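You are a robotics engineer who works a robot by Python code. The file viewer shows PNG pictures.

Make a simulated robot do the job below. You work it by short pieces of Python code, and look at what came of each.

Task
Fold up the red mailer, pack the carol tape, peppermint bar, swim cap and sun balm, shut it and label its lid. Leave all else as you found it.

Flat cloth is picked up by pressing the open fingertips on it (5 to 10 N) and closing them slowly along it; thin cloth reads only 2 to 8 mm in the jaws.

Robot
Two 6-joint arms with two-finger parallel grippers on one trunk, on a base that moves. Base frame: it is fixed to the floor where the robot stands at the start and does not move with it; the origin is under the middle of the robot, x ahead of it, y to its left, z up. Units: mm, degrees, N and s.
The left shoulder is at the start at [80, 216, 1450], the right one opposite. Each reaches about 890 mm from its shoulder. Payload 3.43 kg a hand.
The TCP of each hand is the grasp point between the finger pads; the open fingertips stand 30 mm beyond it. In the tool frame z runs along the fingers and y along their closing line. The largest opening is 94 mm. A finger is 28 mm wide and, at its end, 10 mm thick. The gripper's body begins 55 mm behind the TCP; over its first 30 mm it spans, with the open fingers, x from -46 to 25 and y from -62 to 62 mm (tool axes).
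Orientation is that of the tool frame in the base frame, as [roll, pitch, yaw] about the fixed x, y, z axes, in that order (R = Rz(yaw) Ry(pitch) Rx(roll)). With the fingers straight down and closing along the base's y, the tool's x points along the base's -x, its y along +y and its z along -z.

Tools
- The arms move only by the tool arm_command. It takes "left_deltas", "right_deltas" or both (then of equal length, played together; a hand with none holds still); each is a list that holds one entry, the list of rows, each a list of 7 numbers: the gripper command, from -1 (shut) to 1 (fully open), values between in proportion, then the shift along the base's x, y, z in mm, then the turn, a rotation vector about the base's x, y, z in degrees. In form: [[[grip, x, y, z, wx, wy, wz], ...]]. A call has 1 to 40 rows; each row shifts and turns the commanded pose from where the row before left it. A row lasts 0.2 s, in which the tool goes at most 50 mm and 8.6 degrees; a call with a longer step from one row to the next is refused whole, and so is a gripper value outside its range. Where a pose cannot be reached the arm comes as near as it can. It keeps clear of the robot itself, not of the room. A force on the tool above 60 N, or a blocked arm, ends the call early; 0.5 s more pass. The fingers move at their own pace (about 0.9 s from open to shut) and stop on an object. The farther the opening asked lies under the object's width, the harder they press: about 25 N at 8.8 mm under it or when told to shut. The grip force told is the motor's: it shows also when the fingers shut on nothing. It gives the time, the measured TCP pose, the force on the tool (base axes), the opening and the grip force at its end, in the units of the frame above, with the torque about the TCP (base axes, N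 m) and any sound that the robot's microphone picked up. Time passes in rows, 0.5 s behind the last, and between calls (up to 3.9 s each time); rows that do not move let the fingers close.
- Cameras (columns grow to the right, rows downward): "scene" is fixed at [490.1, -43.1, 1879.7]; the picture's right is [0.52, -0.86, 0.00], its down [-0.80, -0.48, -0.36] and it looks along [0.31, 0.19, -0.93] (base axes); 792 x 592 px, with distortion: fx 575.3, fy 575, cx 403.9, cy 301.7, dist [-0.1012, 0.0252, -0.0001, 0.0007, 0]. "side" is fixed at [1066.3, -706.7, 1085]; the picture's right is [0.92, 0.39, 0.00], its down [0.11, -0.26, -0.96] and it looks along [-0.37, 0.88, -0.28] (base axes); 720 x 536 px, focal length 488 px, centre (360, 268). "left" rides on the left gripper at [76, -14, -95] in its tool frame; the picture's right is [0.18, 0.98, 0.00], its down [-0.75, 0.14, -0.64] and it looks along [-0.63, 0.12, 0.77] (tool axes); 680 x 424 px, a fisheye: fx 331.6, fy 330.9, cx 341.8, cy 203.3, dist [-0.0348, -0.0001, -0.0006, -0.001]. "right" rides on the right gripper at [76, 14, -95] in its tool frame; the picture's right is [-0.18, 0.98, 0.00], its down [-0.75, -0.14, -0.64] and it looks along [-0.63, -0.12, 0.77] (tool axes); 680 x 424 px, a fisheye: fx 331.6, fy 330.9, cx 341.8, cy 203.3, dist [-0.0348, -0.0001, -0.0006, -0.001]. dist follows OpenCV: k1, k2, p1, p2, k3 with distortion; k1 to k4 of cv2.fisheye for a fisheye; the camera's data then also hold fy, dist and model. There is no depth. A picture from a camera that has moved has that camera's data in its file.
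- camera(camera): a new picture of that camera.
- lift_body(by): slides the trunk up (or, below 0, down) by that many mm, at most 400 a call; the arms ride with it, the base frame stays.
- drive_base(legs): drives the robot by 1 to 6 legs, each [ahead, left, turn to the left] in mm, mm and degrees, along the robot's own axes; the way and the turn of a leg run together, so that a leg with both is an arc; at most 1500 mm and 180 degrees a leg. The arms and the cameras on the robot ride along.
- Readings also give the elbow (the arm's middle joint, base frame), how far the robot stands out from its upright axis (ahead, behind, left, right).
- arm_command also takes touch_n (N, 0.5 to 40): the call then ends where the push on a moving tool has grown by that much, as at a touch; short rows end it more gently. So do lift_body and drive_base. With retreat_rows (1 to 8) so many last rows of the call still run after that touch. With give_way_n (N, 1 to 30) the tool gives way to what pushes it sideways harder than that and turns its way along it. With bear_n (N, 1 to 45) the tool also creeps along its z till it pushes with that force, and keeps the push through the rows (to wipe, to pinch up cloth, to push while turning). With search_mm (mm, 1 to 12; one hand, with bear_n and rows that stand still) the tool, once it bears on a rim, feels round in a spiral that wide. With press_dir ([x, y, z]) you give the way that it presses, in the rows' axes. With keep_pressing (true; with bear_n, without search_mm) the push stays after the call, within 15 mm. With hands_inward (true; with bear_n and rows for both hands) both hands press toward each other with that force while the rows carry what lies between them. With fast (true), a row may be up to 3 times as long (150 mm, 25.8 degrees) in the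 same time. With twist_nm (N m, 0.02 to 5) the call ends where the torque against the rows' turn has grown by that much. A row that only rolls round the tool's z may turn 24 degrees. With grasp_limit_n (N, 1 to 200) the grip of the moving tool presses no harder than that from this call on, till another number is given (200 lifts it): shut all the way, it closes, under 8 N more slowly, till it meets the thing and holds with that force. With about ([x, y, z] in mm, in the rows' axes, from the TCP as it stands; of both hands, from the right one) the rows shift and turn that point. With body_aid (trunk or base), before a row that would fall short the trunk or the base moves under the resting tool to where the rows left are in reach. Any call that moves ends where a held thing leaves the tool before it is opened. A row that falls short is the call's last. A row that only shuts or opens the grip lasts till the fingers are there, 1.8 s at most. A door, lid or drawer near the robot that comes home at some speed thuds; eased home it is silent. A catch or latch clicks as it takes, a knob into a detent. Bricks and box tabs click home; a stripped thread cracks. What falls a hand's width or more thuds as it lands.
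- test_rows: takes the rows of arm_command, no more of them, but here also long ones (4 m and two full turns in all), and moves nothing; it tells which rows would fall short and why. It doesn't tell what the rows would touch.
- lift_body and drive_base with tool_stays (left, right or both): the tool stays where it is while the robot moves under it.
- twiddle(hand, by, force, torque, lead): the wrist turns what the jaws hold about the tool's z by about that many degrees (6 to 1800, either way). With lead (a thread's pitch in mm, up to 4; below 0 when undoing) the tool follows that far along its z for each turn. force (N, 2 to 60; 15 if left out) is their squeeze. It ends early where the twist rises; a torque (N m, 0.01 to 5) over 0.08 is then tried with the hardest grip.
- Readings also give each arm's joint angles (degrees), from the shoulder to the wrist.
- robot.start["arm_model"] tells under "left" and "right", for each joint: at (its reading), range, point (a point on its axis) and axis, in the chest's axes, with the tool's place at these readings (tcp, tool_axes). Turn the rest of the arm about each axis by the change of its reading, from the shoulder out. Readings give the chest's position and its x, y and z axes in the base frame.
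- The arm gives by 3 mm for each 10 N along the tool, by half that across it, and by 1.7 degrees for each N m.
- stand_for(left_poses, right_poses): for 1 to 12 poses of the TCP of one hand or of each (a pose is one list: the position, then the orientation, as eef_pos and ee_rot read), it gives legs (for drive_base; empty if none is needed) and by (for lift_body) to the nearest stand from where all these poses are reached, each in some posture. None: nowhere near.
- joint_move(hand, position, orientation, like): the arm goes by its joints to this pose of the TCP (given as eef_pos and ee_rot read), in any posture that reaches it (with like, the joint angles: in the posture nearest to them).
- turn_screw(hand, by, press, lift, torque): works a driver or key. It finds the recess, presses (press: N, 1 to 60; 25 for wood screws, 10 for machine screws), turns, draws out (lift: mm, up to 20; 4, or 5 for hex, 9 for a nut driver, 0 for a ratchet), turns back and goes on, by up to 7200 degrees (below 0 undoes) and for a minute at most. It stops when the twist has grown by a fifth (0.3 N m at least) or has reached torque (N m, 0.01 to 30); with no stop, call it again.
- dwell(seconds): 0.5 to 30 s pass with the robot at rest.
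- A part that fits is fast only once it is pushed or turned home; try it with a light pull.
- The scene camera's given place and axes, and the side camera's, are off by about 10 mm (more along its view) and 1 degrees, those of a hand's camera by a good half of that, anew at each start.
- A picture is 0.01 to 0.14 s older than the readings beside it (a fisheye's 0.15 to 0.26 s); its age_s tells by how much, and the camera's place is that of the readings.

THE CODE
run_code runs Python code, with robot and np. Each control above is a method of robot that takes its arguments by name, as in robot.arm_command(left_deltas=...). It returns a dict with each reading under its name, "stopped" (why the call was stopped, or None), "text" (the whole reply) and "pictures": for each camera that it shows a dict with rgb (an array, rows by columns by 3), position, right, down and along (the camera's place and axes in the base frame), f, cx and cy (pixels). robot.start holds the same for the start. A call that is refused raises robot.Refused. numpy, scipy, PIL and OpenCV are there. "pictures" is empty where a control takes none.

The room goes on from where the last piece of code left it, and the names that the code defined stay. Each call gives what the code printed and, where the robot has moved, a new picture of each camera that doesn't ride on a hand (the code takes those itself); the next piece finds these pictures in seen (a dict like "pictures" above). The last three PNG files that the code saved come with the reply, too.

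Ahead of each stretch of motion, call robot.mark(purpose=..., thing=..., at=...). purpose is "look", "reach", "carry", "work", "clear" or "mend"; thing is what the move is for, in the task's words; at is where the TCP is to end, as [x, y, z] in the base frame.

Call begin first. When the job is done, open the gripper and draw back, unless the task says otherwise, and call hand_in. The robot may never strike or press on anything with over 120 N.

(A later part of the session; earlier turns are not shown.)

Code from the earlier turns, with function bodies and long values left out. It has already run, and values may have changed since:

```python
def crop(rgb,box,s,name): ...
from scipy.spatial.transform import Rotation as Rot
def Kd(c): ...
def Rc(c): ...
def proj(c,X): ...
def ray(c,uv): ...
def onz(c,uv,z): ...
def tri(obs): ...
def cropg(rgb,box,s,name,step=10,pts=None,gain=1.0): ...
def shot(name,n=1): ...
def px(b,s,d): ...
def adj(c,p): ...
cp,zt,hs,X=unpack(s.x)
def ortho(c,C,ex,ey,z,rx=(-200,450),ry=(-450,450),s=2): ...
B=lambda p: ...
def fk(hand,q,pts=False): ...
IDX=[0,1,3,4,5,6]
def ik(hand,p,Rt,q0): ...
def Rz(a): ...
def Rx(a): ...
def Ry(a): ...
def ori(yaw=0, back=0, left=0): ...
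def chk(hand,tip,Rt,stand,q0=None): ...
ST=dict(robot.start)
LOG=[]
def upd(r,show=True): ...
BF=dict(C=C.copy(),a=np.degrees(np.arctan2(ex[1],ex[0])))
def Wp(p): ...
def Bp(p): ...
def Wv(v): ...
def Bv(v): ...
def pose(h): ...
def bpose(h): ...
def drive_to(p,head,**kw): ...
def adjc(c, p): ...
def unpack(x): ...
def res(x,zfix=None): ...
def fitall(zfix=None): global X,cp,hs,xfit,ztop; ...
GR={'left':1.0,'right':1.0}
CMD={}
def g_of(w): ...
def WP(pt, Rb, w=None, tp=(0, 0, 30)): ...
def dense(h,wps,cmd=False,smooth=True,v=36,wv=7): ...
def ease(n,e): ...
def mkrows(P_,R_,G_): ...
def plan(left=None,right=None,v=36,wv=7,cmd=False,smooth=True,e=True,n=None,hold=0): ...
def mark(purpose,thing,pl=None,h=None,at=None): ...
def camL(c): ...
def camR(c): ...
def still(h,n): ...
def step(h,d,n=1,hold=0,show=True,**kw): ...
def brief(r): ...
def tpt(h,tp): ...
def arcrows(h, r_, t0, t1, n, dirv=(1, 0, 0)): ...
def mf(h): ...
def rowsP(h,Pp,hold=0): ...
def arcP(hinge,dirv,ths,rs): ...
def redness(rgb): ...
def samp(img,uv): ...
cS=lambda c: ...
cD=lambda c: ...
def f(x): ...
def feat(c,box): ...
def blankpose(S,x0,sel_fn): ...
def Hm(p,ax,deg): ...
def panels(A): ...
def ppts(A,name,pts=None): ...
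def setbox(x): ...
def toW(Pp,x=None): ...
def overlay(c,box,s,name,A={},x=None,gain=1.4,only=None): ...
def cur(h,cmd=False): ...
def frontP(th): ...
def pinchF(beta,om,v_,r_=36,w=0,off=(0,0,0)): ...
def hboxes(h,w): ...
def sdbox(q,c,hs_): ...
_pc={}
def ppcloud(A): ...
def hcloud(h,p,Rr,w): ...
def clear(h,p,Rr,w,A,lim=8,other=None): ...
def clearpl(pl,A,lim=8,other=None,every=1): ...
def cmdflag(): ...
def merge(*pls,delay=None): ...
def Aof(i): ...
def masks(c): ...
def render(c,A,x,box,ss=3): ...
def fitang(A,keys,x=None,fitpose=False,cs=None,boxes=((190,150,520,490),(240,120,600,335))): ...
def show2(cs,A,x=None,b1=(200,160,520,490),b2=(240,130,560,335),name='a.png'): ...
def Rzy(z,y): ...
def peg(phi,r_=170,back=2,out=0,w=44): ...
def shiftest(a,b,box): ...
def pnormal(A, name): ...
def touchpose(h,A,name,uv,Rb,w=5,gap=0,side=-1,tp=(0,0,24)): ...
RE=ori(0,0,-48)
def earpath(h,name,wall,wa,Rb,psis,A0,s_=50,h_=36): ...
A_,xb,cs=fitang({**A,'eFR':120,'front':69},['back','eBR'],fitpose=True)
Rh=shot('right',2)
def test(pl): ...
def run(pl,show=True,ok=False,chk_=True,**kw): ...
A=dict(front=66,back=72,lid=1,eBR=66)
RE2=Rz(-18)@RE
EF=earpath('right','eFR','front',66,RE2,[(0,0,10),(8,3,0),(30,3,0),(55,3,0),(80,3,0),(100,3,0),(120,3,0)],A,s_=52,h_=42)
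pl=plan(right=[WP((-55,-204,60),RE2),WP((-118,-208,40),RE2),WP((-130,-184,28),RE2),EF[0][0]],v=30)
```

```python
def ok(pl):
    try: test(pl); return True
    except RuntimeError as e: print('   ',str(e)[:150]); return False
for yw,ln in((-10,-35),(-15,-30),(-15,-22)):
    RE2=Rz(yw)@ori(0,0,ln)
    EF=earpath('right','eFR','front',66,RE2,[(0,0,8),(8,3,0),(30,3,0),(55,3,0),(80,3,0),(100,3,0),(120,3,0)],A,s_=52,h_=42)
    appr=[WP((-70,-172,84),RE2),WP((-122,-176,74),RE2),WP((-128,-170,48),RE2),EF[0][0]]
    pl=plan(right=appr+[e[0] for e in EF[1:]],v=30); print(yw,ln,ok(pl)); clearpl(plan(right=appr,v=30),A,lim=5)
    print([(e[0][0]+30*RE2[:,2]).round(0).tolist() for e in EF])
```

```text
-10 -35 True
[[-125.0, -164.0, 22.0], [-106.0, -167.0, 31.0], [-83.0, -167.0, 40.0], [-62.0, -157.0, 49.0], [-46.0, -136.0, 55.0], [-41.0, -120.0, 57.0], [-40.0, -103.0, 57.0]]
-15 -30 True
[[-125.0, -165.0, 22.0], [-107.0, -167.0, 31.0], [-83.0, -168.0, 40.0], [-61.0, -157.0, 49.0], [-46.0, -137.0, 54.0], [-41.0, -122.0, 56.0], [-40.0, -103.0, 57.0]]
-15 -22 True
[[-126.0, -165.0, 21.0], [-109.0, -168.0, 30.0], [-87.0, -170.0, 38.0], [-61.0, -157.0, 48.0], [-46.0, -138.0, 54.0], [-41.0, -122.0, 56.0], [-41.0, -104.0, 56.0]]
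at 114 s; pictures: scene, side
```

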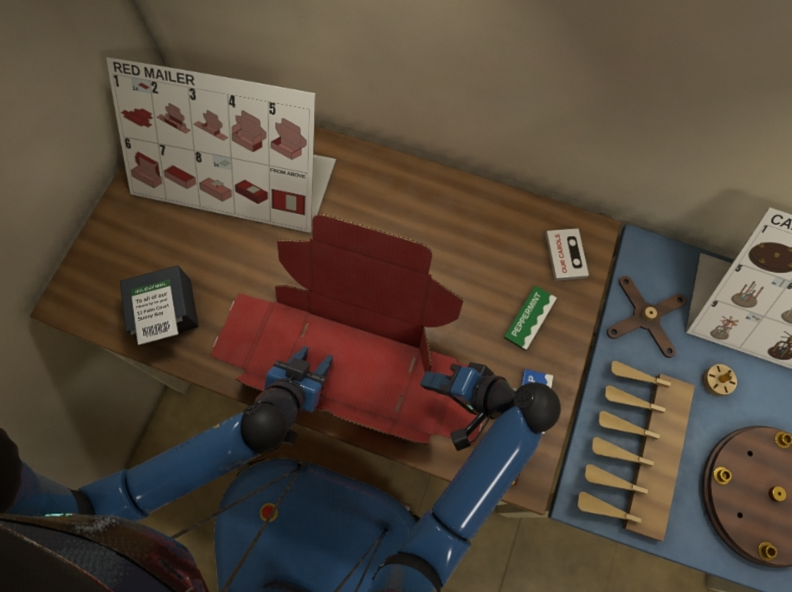

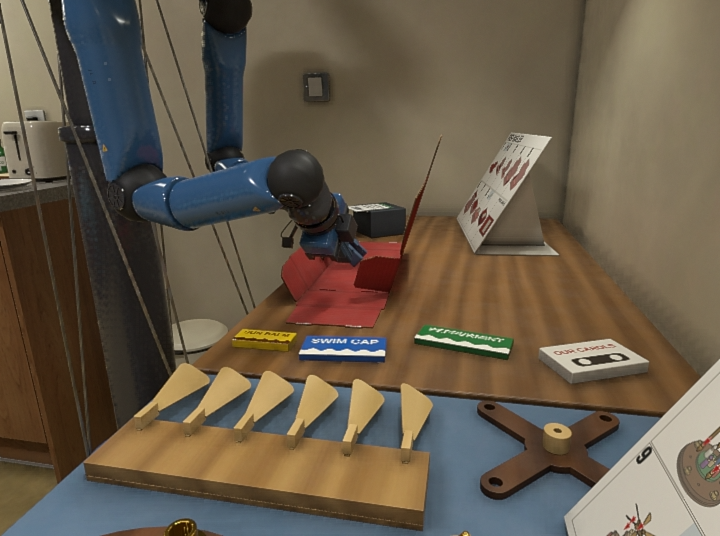

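```python
RE2=Rz(-10)@ori(0,0,-35)
EF=earpath('right','eFR','front',66,RE2,[(0,0,8),(8,3,0),(30,3,0),(55,3,0),(80,3,0),(100,3,0),(120,3,0)],A,s_=52,h_=40)
appr=[WP((-70,-172,84),RE2),WP((-122,-176,74),RE2),WP((-128,-170,48),RE2),EF[0][0]]
pl=plan(right=appr,v=30); mark('mend','red mailer front right ear',pl); run(pl,show=False)
pl=plan(right=[e[0] for e in EF[1:]],cmd=True,v=18,hold=5); mark('work','red mailer front right ear',pl); run(pl); print(mf('right'))
A_,xb,cs=fitang({**A,'eFR':120,'front':69},['back','eBR'],fitpose=True); show2(cs,A_,xb,b1=(300,250,520,470),b2=(240,150,480,335))
Rh=shot('right',2); overlay(camR(Rh),(60,0,620,300),2.5,'b.png',A=A_,x=xb)
```

```text
Traceback (most recent call last):
  File "code58", line 5, in <module>
    pl=plan(right=appr,v=30); mark('mend','red mailer front right ear',pl); run(pl,show=False)
                                                                            ~~~^^^^^^^^^^^^^^^
  File "code55", line 7, in run
    if chk_: test(pl)
             ~~~~^^^^
  File "code55", line 5, in test
    if 'every row is in reach' not in r['text']: raise RuntimeError(r['text'])
                                                 ^^^^^^^^^^^^^^^^^^^^^^^^^^^^^
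RuntimeError: right hand would fall short: row 6 (row 6: the arm would meet the robot's body; short by 7.0 mm and 0.0 degrees; another posture of the arm reaches the last pose; with body_aid the robot looks for a place from which the rows are in reach)
at 114 s; pictures: scene, side
```

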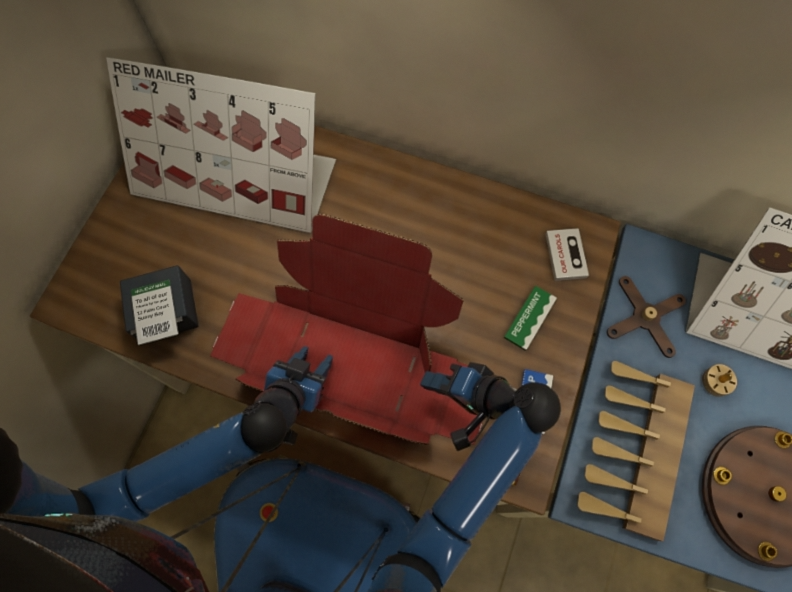

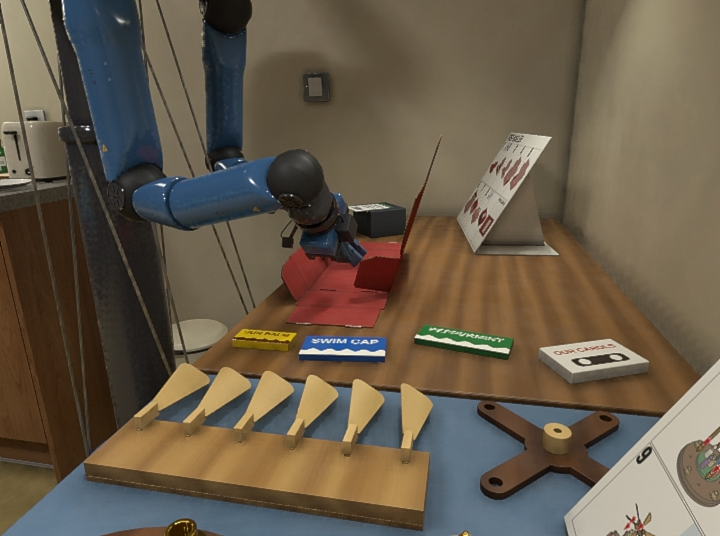

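```python
RE2=Rz(-15)@ori(0,0,-25)
EF=earpath('right','eFR','front',66,RE2,[(0,0,8),(8,3,0),(30,3,0),(55,3,0),(80,3,0),(100,3,0),(120,3,0)],A,s_=52,h_=40)
appr=[WP((-70,-170,84),RE2),WP((-122,-170,74),RE2),WP((-128,-167,48),RE2),EF[0][0]]
pl=plan(right=appr,v=30); clearpl(pl,A,lim=4); mark('mend','red mailer front right ear',pl); run(pl,show=False)
pl=plan(right=[e[0] for e in EF[1:]],cmd=True,v=18,hold=5); mark('work','red mailer front right ear',pl); run(pl); print(mf('right'))
A_,xb,cs=fitang({**A,'eFR':120,'front':69},['back','eBR'],fitpose=True); show2(cs,A_,xb,b1=(300,250,520,470),b2=(240,150,480,335))
Rh=shot('right',2); overlay(camR(Rh),(60,0,620,300),2.5,'b.png',A=A_,x=xb)
```

```text
t 119.3 stopped: None
  left tip [-2.2 67.2 12.8] z [0.723, -0.02, -0.691] F [-0.1  0.8 24.8] T [0.11, -0.31, -0.01] w 39.5 0.0 q [-42. -21. 111. -35. -58.  52.]
  right tip [ -39.6 -105.1   54.5] z [0.109, 0.407, -0.907] F [0.6 0.5 1.4] T [0.01, 0.03, -0.02] w 0.0 19.1 q [  -3.  -11.  120.   24. -101.   23.]
[ 0.2 -0.6  1.1]
{'back': 72.9, 'eBR': 68.8} [-44.7, 9.7, 2.0]
at 119 s; pictures: scene, side, a.png, b.png
```

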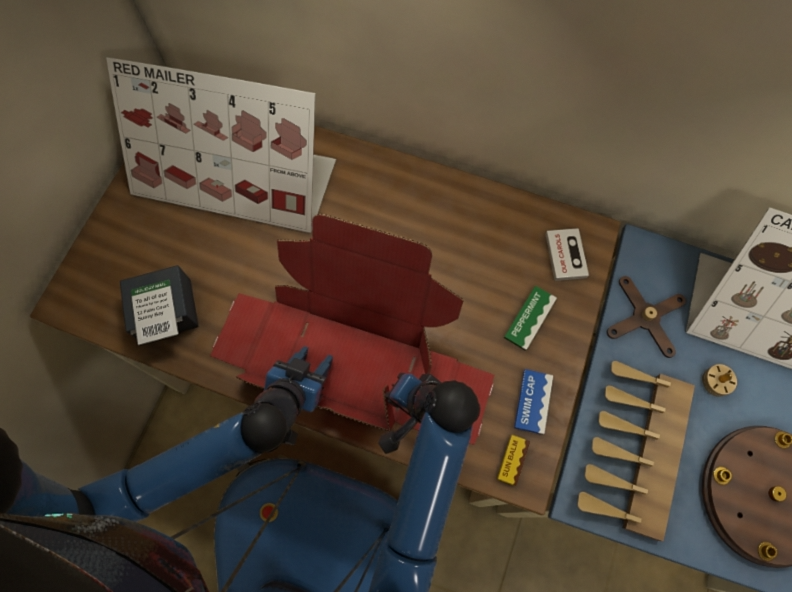

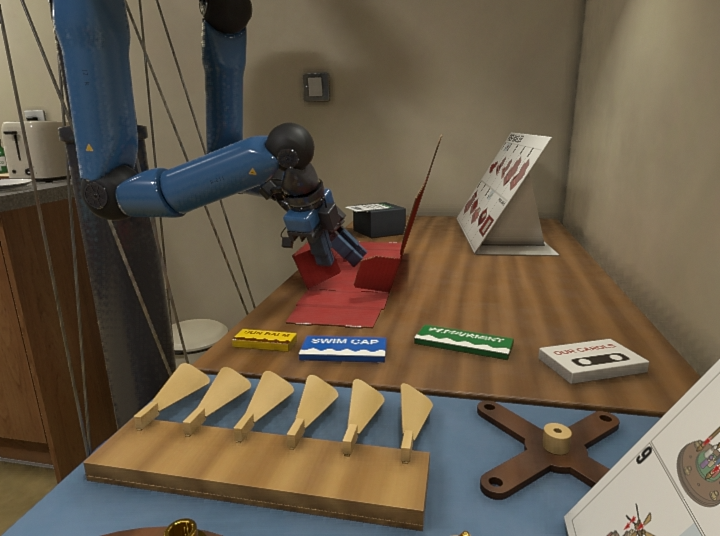

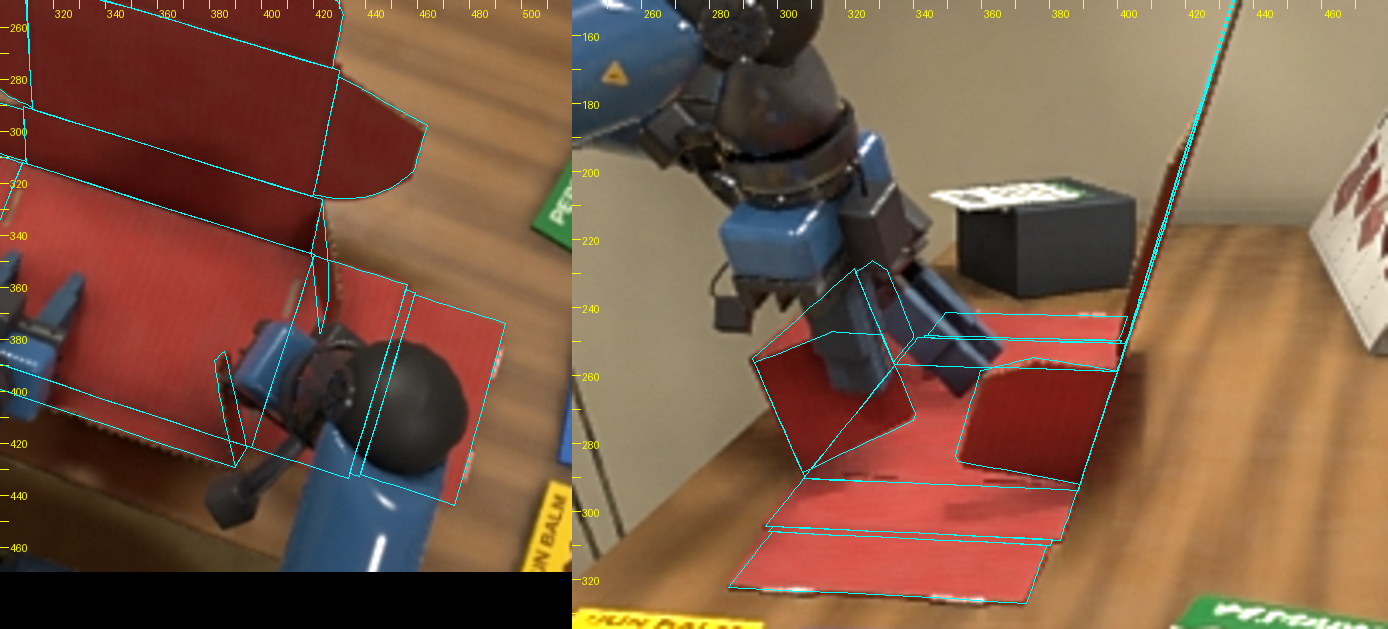

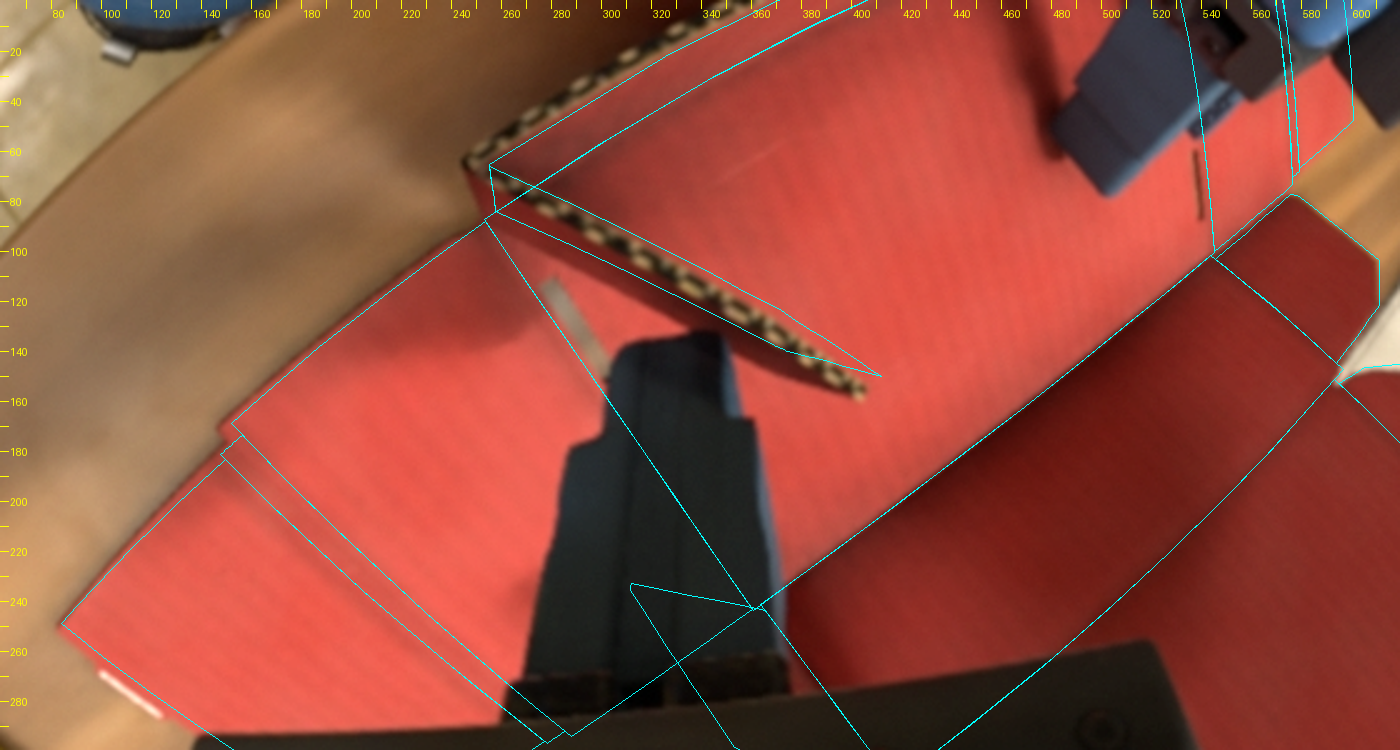

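```python
HH=2.7; HZ=1.4; _pc.clear()
def Hm(p,ax,deg):
    Rr=Rot.from_rotvec(np.array(ax,float)*np.radians(deg)).as_matrix(); T=np.eye(4); T[:3,:3]=Rr; p=np.r_[p,HH]; T[:3,3]=p-Rr@p; return T
A_,xb,cs=fitang({**A,'eFR':118,'front':68,'eBR':68},['back','eBR'],fitpose=True,cs=cs); setbox(xb)
def stand():
    c=Bp(ST['chest position']); return (c[0],c[1],c[2]+zt)
def RS(lam,bk=0,sg=-1):   # closing across the side wall; top leans outward by lam, and towards the robot by bk about the closing line
    return ori(0,0,sg*lam)@Ry(bk)
print(RS(0,20)[:,2],stand())
def qof(h,p,Rb,du=0):
    st=stand(); hd=ST['robot x, y, heading'][2]-BF['a']
    pp=Rz(-hd)@(p+(du,0,0)-np.array([st[0],st[1],st[2]-zt])); q,e=ik(h,pp,Rz(-hd)@Rb,ST[h+'_joint angles']); return q[IDX].round(0),round(e)
for lam,t in((60,(-15,-290,28)),(60,(-15,-250,12)),(35,(-10,-185,112)),(22,(0,-112,130)),(0,(5,-60,92))):
    print(lam,[qof('right',WP(t,RS(lam,bk),tp=(0,-17,30))[0],RS(lam,bk),20) for bk in(0,15,25)])
print([qof('left',WP(t,R_)[0],R_,20) for t,R_ in(((-52,60,3),ori(-90)),((-91,60,36),ori(-90,24)),((-70,60,90),ori(-90,14)))])
```

```text
{'back': 73.5, 'eBR': 71.1} [-44.3, 10.1, 1.9]
[-0.3  0.  -0.9] (np.float64(-425.73783513294904), np.float64(10.468998005169041), np.float64(1341.0607034557283))
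60 [(array([  36.,   16.,   69.,   52., -115.,  -26.]), 18), (array([  31.,   42.,   18.,   38., -115.,  -45.]), 29), (array([  28.,   51.,    2.,   30., -111.,  -50.]), 10)]
60 [(array([  32.,   13.,   71.,   53., -115.,  -24.]), 0), (array([  27.,   27.,   45.,   45., -115.,  -33.]), 26), (array([  24.,   41.,   17.,   35., -115.,  -43.]), 15)]
35 [(array([  14.,    4.,  112.,   40., -115.,    4.]), 17), (array([  11.,    7.,  103.,   40., -115.,    3.]), 59), (array([  10.,   11.,   95.,   40., -115.,    2.]), 85)]
22 [(array([  -5.,    6.,  117.,   25., -115.,   17.]), 15), (array([  -5.,   10.,  107.,   30., -115.,   16.]), 55), (array([  -5.,   13.,   98.,   32., -115.,   16.]), 79)]
0 [(array([ -25.,   11.,  106.,    0., -115.,   24.]), 7), (array([ -22.,   16.,   94.,    7., -115.,   24.]), 43), (array([ -20.,   22.,   82.,   11., -115.,   24.]), 62)]
[(array([ -26.,   -1.,  105.,    0., -104.,  -62.]), 0), (array([-42., -18., 123., -16., -87., -48.]), 0), (array([ -34.,   -8.,  126.,   -8., -107.,  -58.]), 0)]
at 119 s; pictures: none, as the robot has not moved
```

```python
def RS(lam,bk=0,sg=-1): return ori(0,0,sg*lam)@Ry(-bk)
pl=plan(right=[WP((-42,-135,55),RE2),WP((-40,-178,52),Rz(-12)@ori(0,0,-32),12)],v=26,cmd=True); mark('clear','red mailer front right ear',pl); run(pl,show=False)
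mark('clear','red mailer',at=cur('left')[0]+(0,0,100))
r=upd(robot.lift_body(by=100)); CMD.clear()
A=dict(front=66,back=72,lid=1,eBR=68,eFR=66)
A,xb,cs=fitang(A,['front','back','eBR','eFR'],fitpose=True); show2(cs,A,xb,b1=(200,200,520,470),b2=(240,130,480,335)); setbox(xb)
for lam,t in((60,(-15,-290,28)),(60,(-15,-250,12)),(35,(-10,-185,112)),(22,(0,-112,130)),(0,(5,-60,92))):
    print(lam,[qof('right',WP(t,RS(lam,bk),tp=(0,-17,30))[0],RS(lam,bk),20) for bk in(0,10,20)])
```

```text
t 122.5 stopped: None
  left tip [-5.9 69.4 99.5] z [0.704, -0.015, -0.71] F [0.  0.5 0. ] T [-0.01, 0.0, -0.03] w 39.5 0.0 q [-41. -20. 110. -34. -58.  52.]
  right tip [ -38.2 -176.8  150.1] z [0.113, 0.51, -0.853] F [ 0.3  0.4 -1.5] T [-0.01, 0.0, 0.0] w 11.7 0.1 q [  16.   -8.  115.   33. -107.    4.]
{'front': 68.2, 'back': 73.1, 'eBR': 70.3, 'eFR': 71.1} [-45.4, 10.0, 1.9]
60 [(array([  37.,   26.,   33.,   44., -102.,  -46.]), 0), (array([  40.,   17.,   48.,   50., -101.,  -43.]), 0), (array([ 43.,  11.,  56.,  56., -97., -42.]), 0)]
60 [(array([ 32.,  23.,  36.,  47., -99., -44.]), 0), (array([ 35.,  14.,  49.,  52., -97., -42.]), 0), (array([ 38.,   7.,  57.,  58., -92., -41.]), 0)]
35 [(array([  14.,    2.,   97.,   35., -106.,   -7.]), 0), (array([ 15.,  -4., 103.,  37., -97.,  -8.]), 0), (array([ 17., -10., 108.,  38., -87., -10.]), 0)]
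22 [(array([  -5.,    3.,  104.,   23., -104.,    9.]), 0), (array([ -6.,  -4., 110.,  21., -94.,  10.]), 0), (array([ -7., -10., 115.,  19., -82.,  10.]), 0)]
0 [(array([ -25.,    8.,   92.,    0., -100.,   24.]), 0), (array([-28.,   2.,  99.,  -4., -92.,  26.]), 0), (array([-31.,  -3., 103., -10., -82.,  29.]), 0)]
at 122 s; pictures: scene, side, a.png
```

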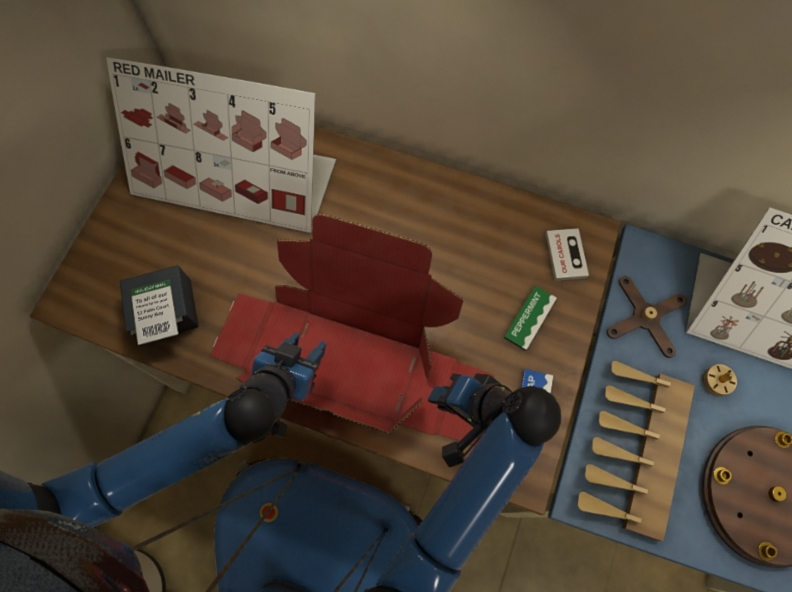

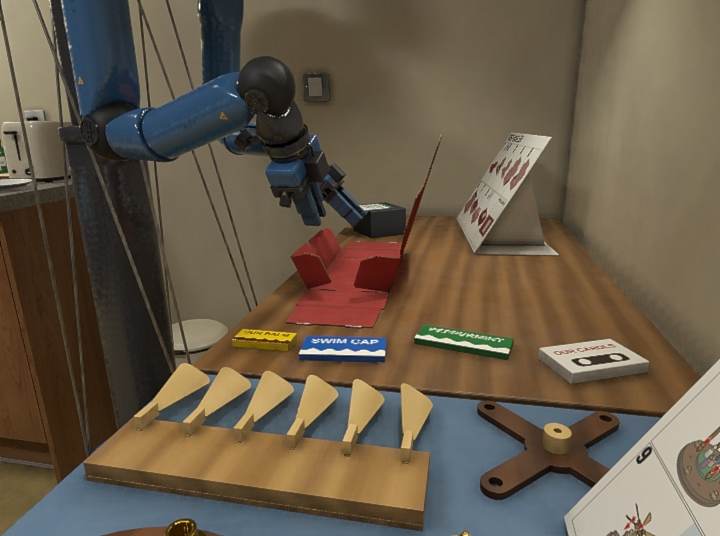

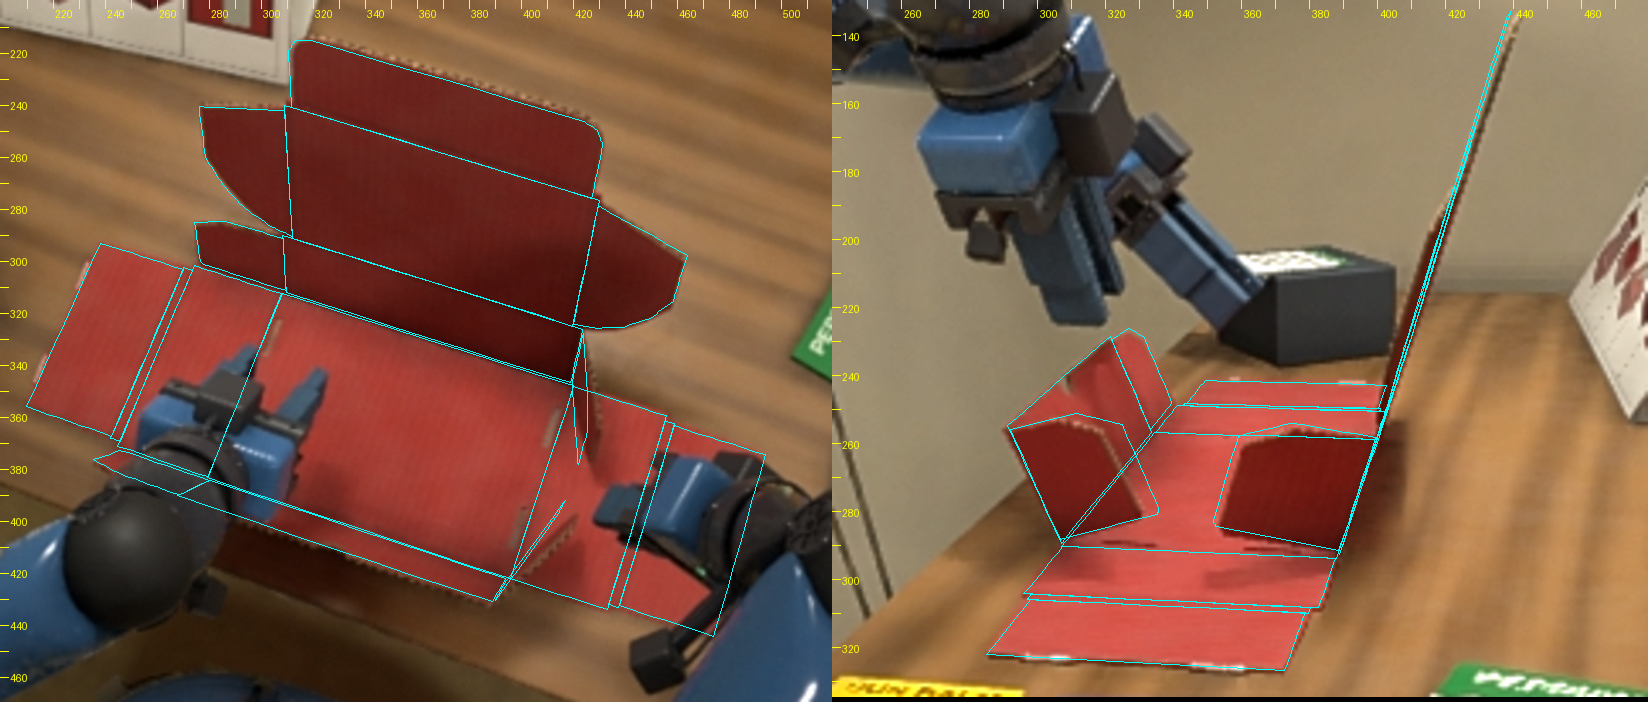

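```python
A=dict(front=67,back=72.5,lid=1,eBR=65,eFR=57)
RLp=ori(-90,23,0); pin=ppts(A,'front',[(-76.5-32,55)])[0]; zz=RLp[:,2]
plL=plan(left=[WP((-70,60,115),ori(-45,32,0),40),WP(pin-48*zz,RLp,36),WP(pin-20*zz,RLp,26),WP(pin,RLp,16)],wv=8)
RR0=RS(60,8); tpO=(0,-17,30)
plR=plan(right=[WP((-15,-262,80),RS(48,8),34,tp=tpO),WP((4,-290,32),RR0,34,tp=tpO)],wv=8)
pl=merge(plL,plR); clearpl(pl,A,lim=3); mark('reach','red mailer front wall',pl,'left'); run(pl)
r=upd(robot.arm_command(left_deltas=[[[-1,0,0,0,0,0,0]]])); GR['left']=-1
Lh=shot('left',2); overlay(camL(Lh),(60,0,620,300),2.5,'b.png',A=A)
```

```text
t 126.6 stopped: None
  left tip [-91.9  55.6  33.5] z [0.389, 0.006, -0.921] F [ 0.1 -0.2  0.7] T [0.02, -0.05, 0.02] w 15.7 0.1 q [-47. -19. 106. -18. -72. -38.]
  right tip [   1.7 -282.4   48. ] z [0.137, 0.859, -0.493] F [-0.1 -0.1 -0.2] T [-0.0, -0.01, -0.02] w 34.2 0.1 q [  40.   18.   48.   49. -103.  -42.]
t 127.4 stopped: None
  left tip [-91.4  55.4  33.5] z [0.392, 0.006, -0.92] F [ 0.  -0.7  0.5] T [0.04, -0.05, 0.0] w 7.3 25.4 q [-47. -19. 106. -18. -72. -38.]
  right tip [   1.7 -282.1   47.8] z [0.137, 0.859, -0.493] F [-0.1  0.  -0.2] T [0.02, 0.03, 0.0] w 34.2 0.2 q [  40.   18.   48.   49. -103.  -42.]
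at 127 s; pictures: scene, side, b.png
```

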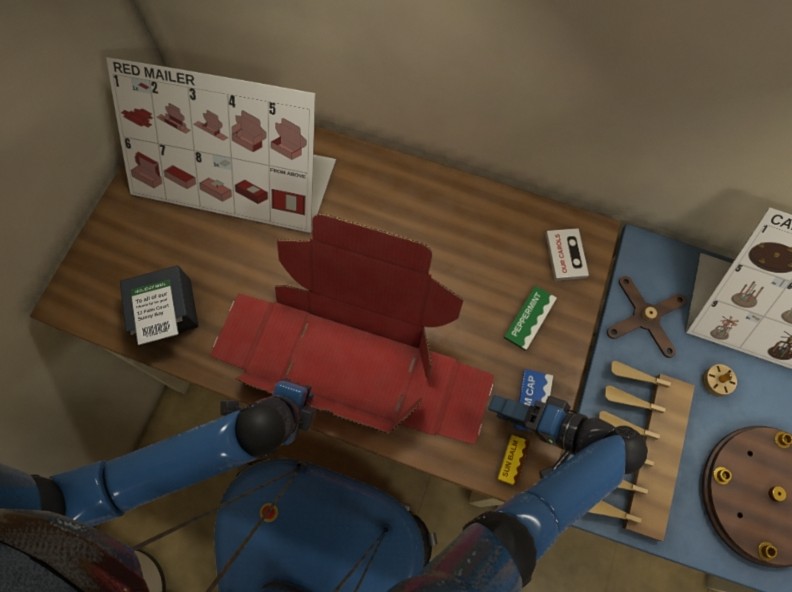

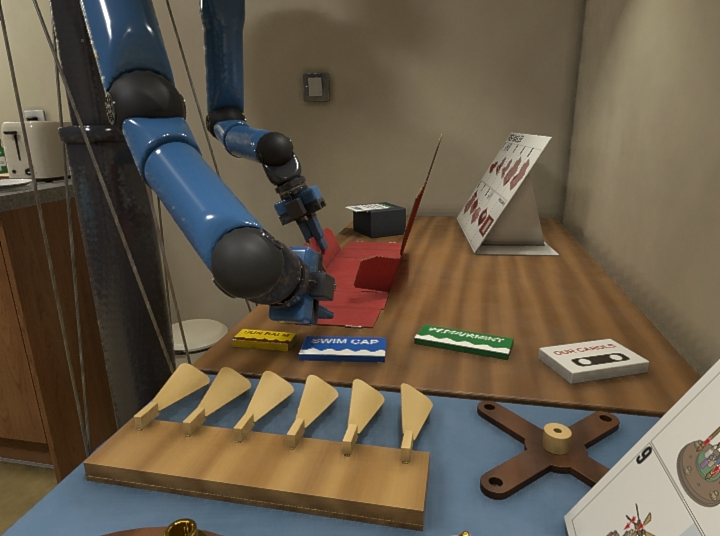

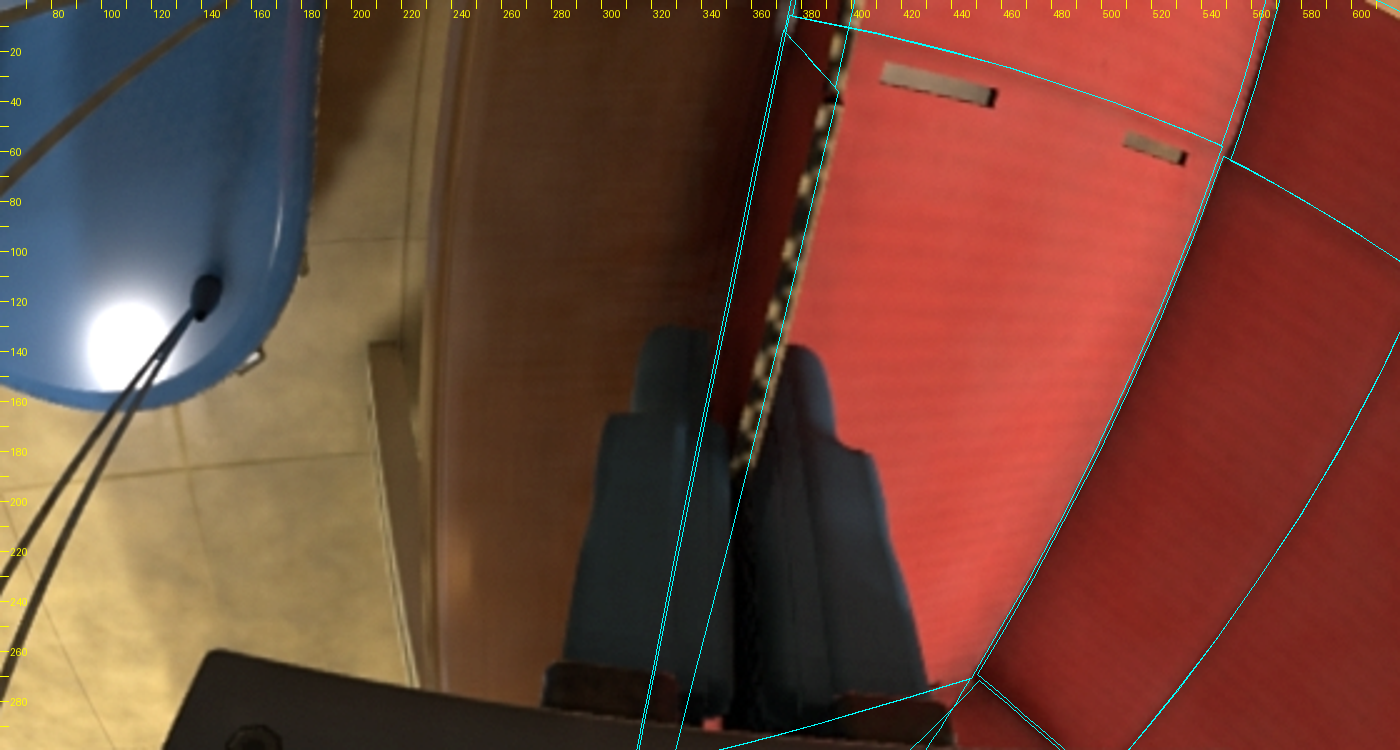

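```python
def pitchT(b,du=0):
    Rr=Ry(b); T=np.eye(4); T[:3,:3]=Rr; p=np.array([77,0,0.]); T[:3,3]=p-Rr@p+(du,0,0); return T
pL0,RL0=cur('left',True)
def carried(T,p,Rr,w=None): return (T[:3,:3]@p+T[:3,3],T[:3,:3]@Rr,w)
pl=plan(left=[carried(pitchT(b,du),pL0,RL0) for b,du in((7,4),(14,12),(20,20))],v=16,wv=4.5,cmd=True)
mark('work','red mailer right side flap',pl); run(pl)
AT={**A,'T':pitchT(20,20),'back':70}
def ppts(A,name,pts=None):
    T,poly=panels(A)[name]; q=np.array([(u,v,HZ,1) for u,v in (poly if pts is None else pts)]); return (q@(A.get('T',np.eye(4))@T).T)[:,:3]
Rh=shot('right',2); overlay(camR(Rh),(60,0,620,300),2.5,'b.png',A=AT); overlay(cS(shot('scene',2)),(200,180,540,470),3,'a.png',A=AT)
```

```text
t 129.2 stopped: None
  left tip [-49.8  55.2  90. ] z [0.051, 0.002, -0.999] F [-0.3 -0.2 -0.1] T [0.07, -0.01, -0.03] w 6.9 25.4 q [-30.  -5. 107.  -2. -99. -58.]
  right tip [   1.7 -282.1   47.7] z [0.137, 0.859, -0.493] F [0.4 0.1 0.5] T [0.0, 0.02, 0.04] w 34.2 0.2 q [  40.   18.   48.   49. -103.  -42.]
at 129 s; pictures: scene, side, b.png, a.png
```

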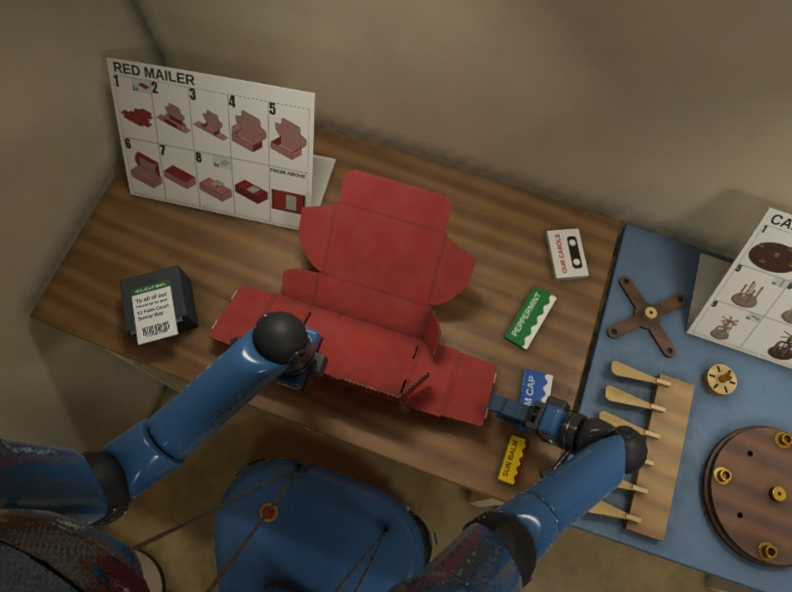

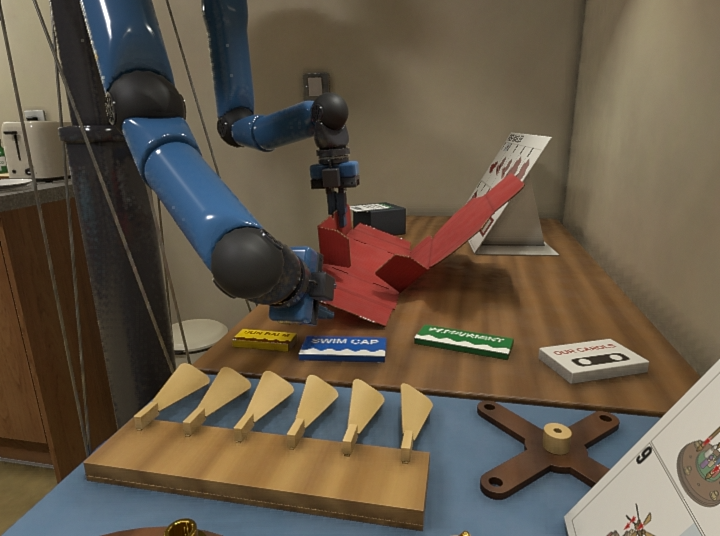

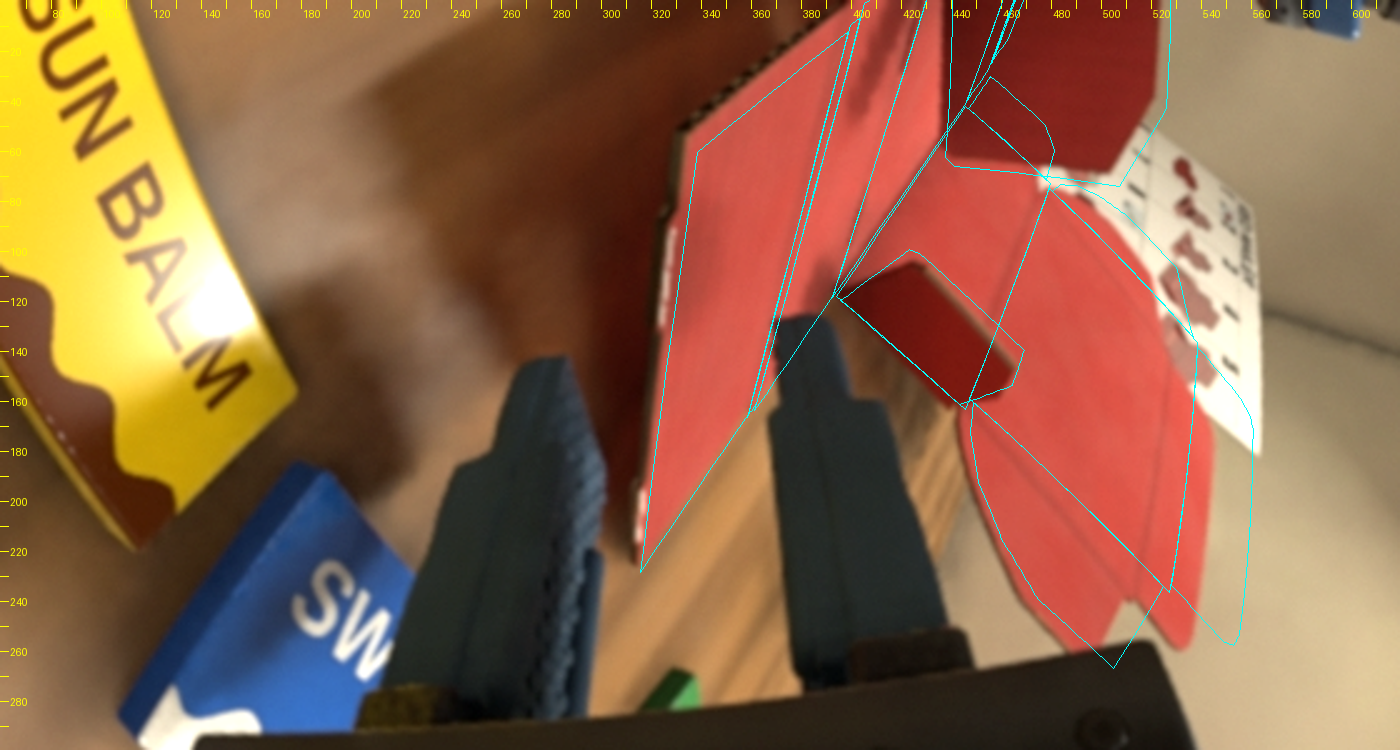

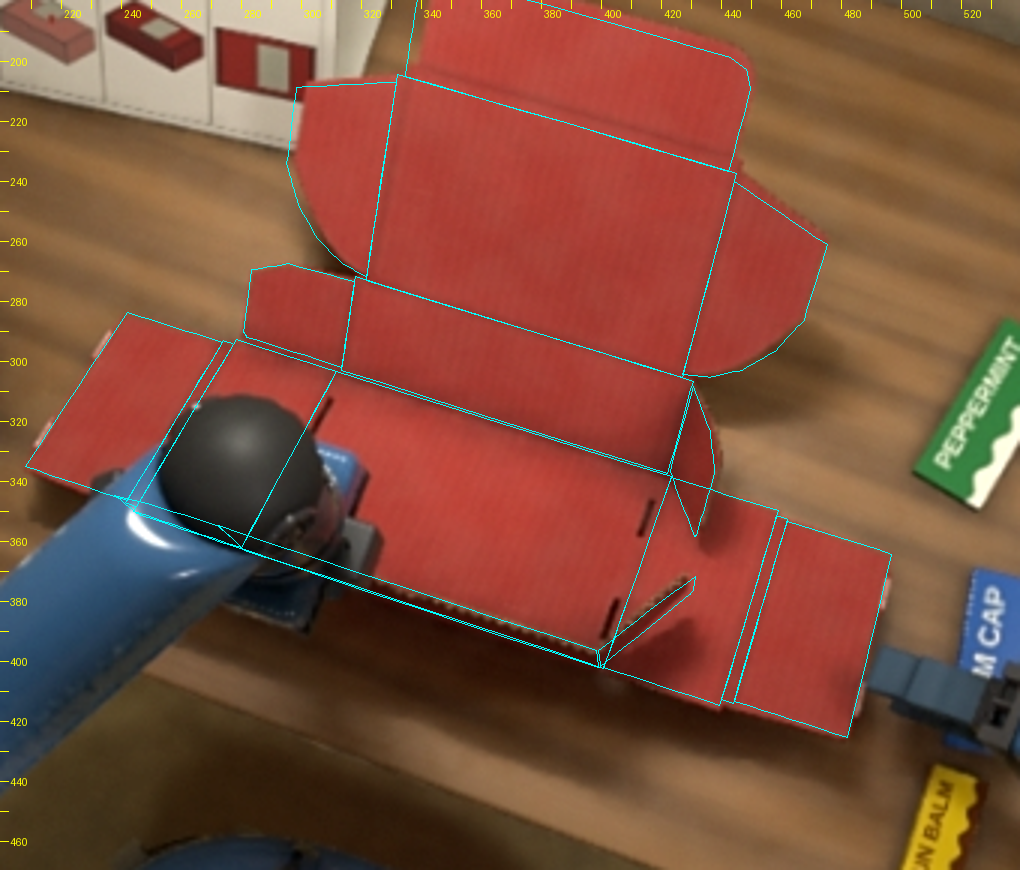

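```python
pl=plan(right=[WP((-2,-284,17),RR0,tp=tpO),WP((-2,-268,13),RR0,tp=tpO),WP((-2,-248,12.5),RR0,tp=tpO)],v=14,cmd=True)
clearpl(pl,AT,lim=4); mark('reach','red mailer right side flap',pl); run(pl)
pl=plan(left=[carried(pitchT(b,20),pL0,RL0) for b in(13,6,2)],v=16,wv=4.5,cmd=True)
mark('work','red mailer right side flap',pl); run(pl)
setbox(BF['x']+np.r_[(Rz(BF['x'][2])@[20,0,0])[:2],0])
Rh=shot('right',2); overlay(camR(Rh),(60,0,620,300),2.5,'b.png',A={**A,'sR':6}); overlay(cS(shot('scene',2)),(200,180,540,470),3,'a.png',A={**A,'sR':6})
```

```text
right 2 [  -2. -275.   32.] [(1, 'tip+', 'iR')]
right 3 [  -2. -264.   28.] [(0, 'tip+', 'iR'), (4, 'tip-', 'table')]
right 4 [  -2. -252.   27.] [(0, 'tip+', 'iR'), (3, 'tip-', 'table')]
right 5 [  -2. -243.   27.] [(0, 'tip+', 'iR'), (3, 'tip-', 'table')]
right 6 [  -2. -240.   27.] [(-1, 'tip+', 'iR'), (3, 'tip-', 'table')]
t 130.9 stopped: None
  left tip [-50.2  55.3  89.7] z [0.052, 0.002, -0.999] F [-0.4  1.1 -0.5] T [0.01, -0.05, -0.05] w 6.9 24.9 q [-30.  -5. 107.  -2. -99. -58.]
  right tip [  -3.7 -240.4   29.3] z [0.137, 0.859, -0.493] F [ 0.1 -0.2  0.6] T [0.0, 0.02, -0.03] w 34.3 0.6 q [ 36.  14.  50.  51. -99. -41.]
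t 132.5 stopped: None
  left tip [-71.   53.9  38.4] z [0.357, 0.001, -0.934] F [-0.8  0.1  0.1] T [0.02, 0.05, 0.06] w 6.9 25.1 q [-42. -16. 105. -15. -74. -44.]
  right tip [  -3.9 -240.6   29.7] z [0.137, 0.859, -0.493] F [ 0.5  0.2 -0.7] T [0.01, -0.02, 0.02] w 34.3 0.4 q [ 36.  14.  50.  51. -99. -41.]
at 133 s; pictures: scene, side, b.png, a.png
```

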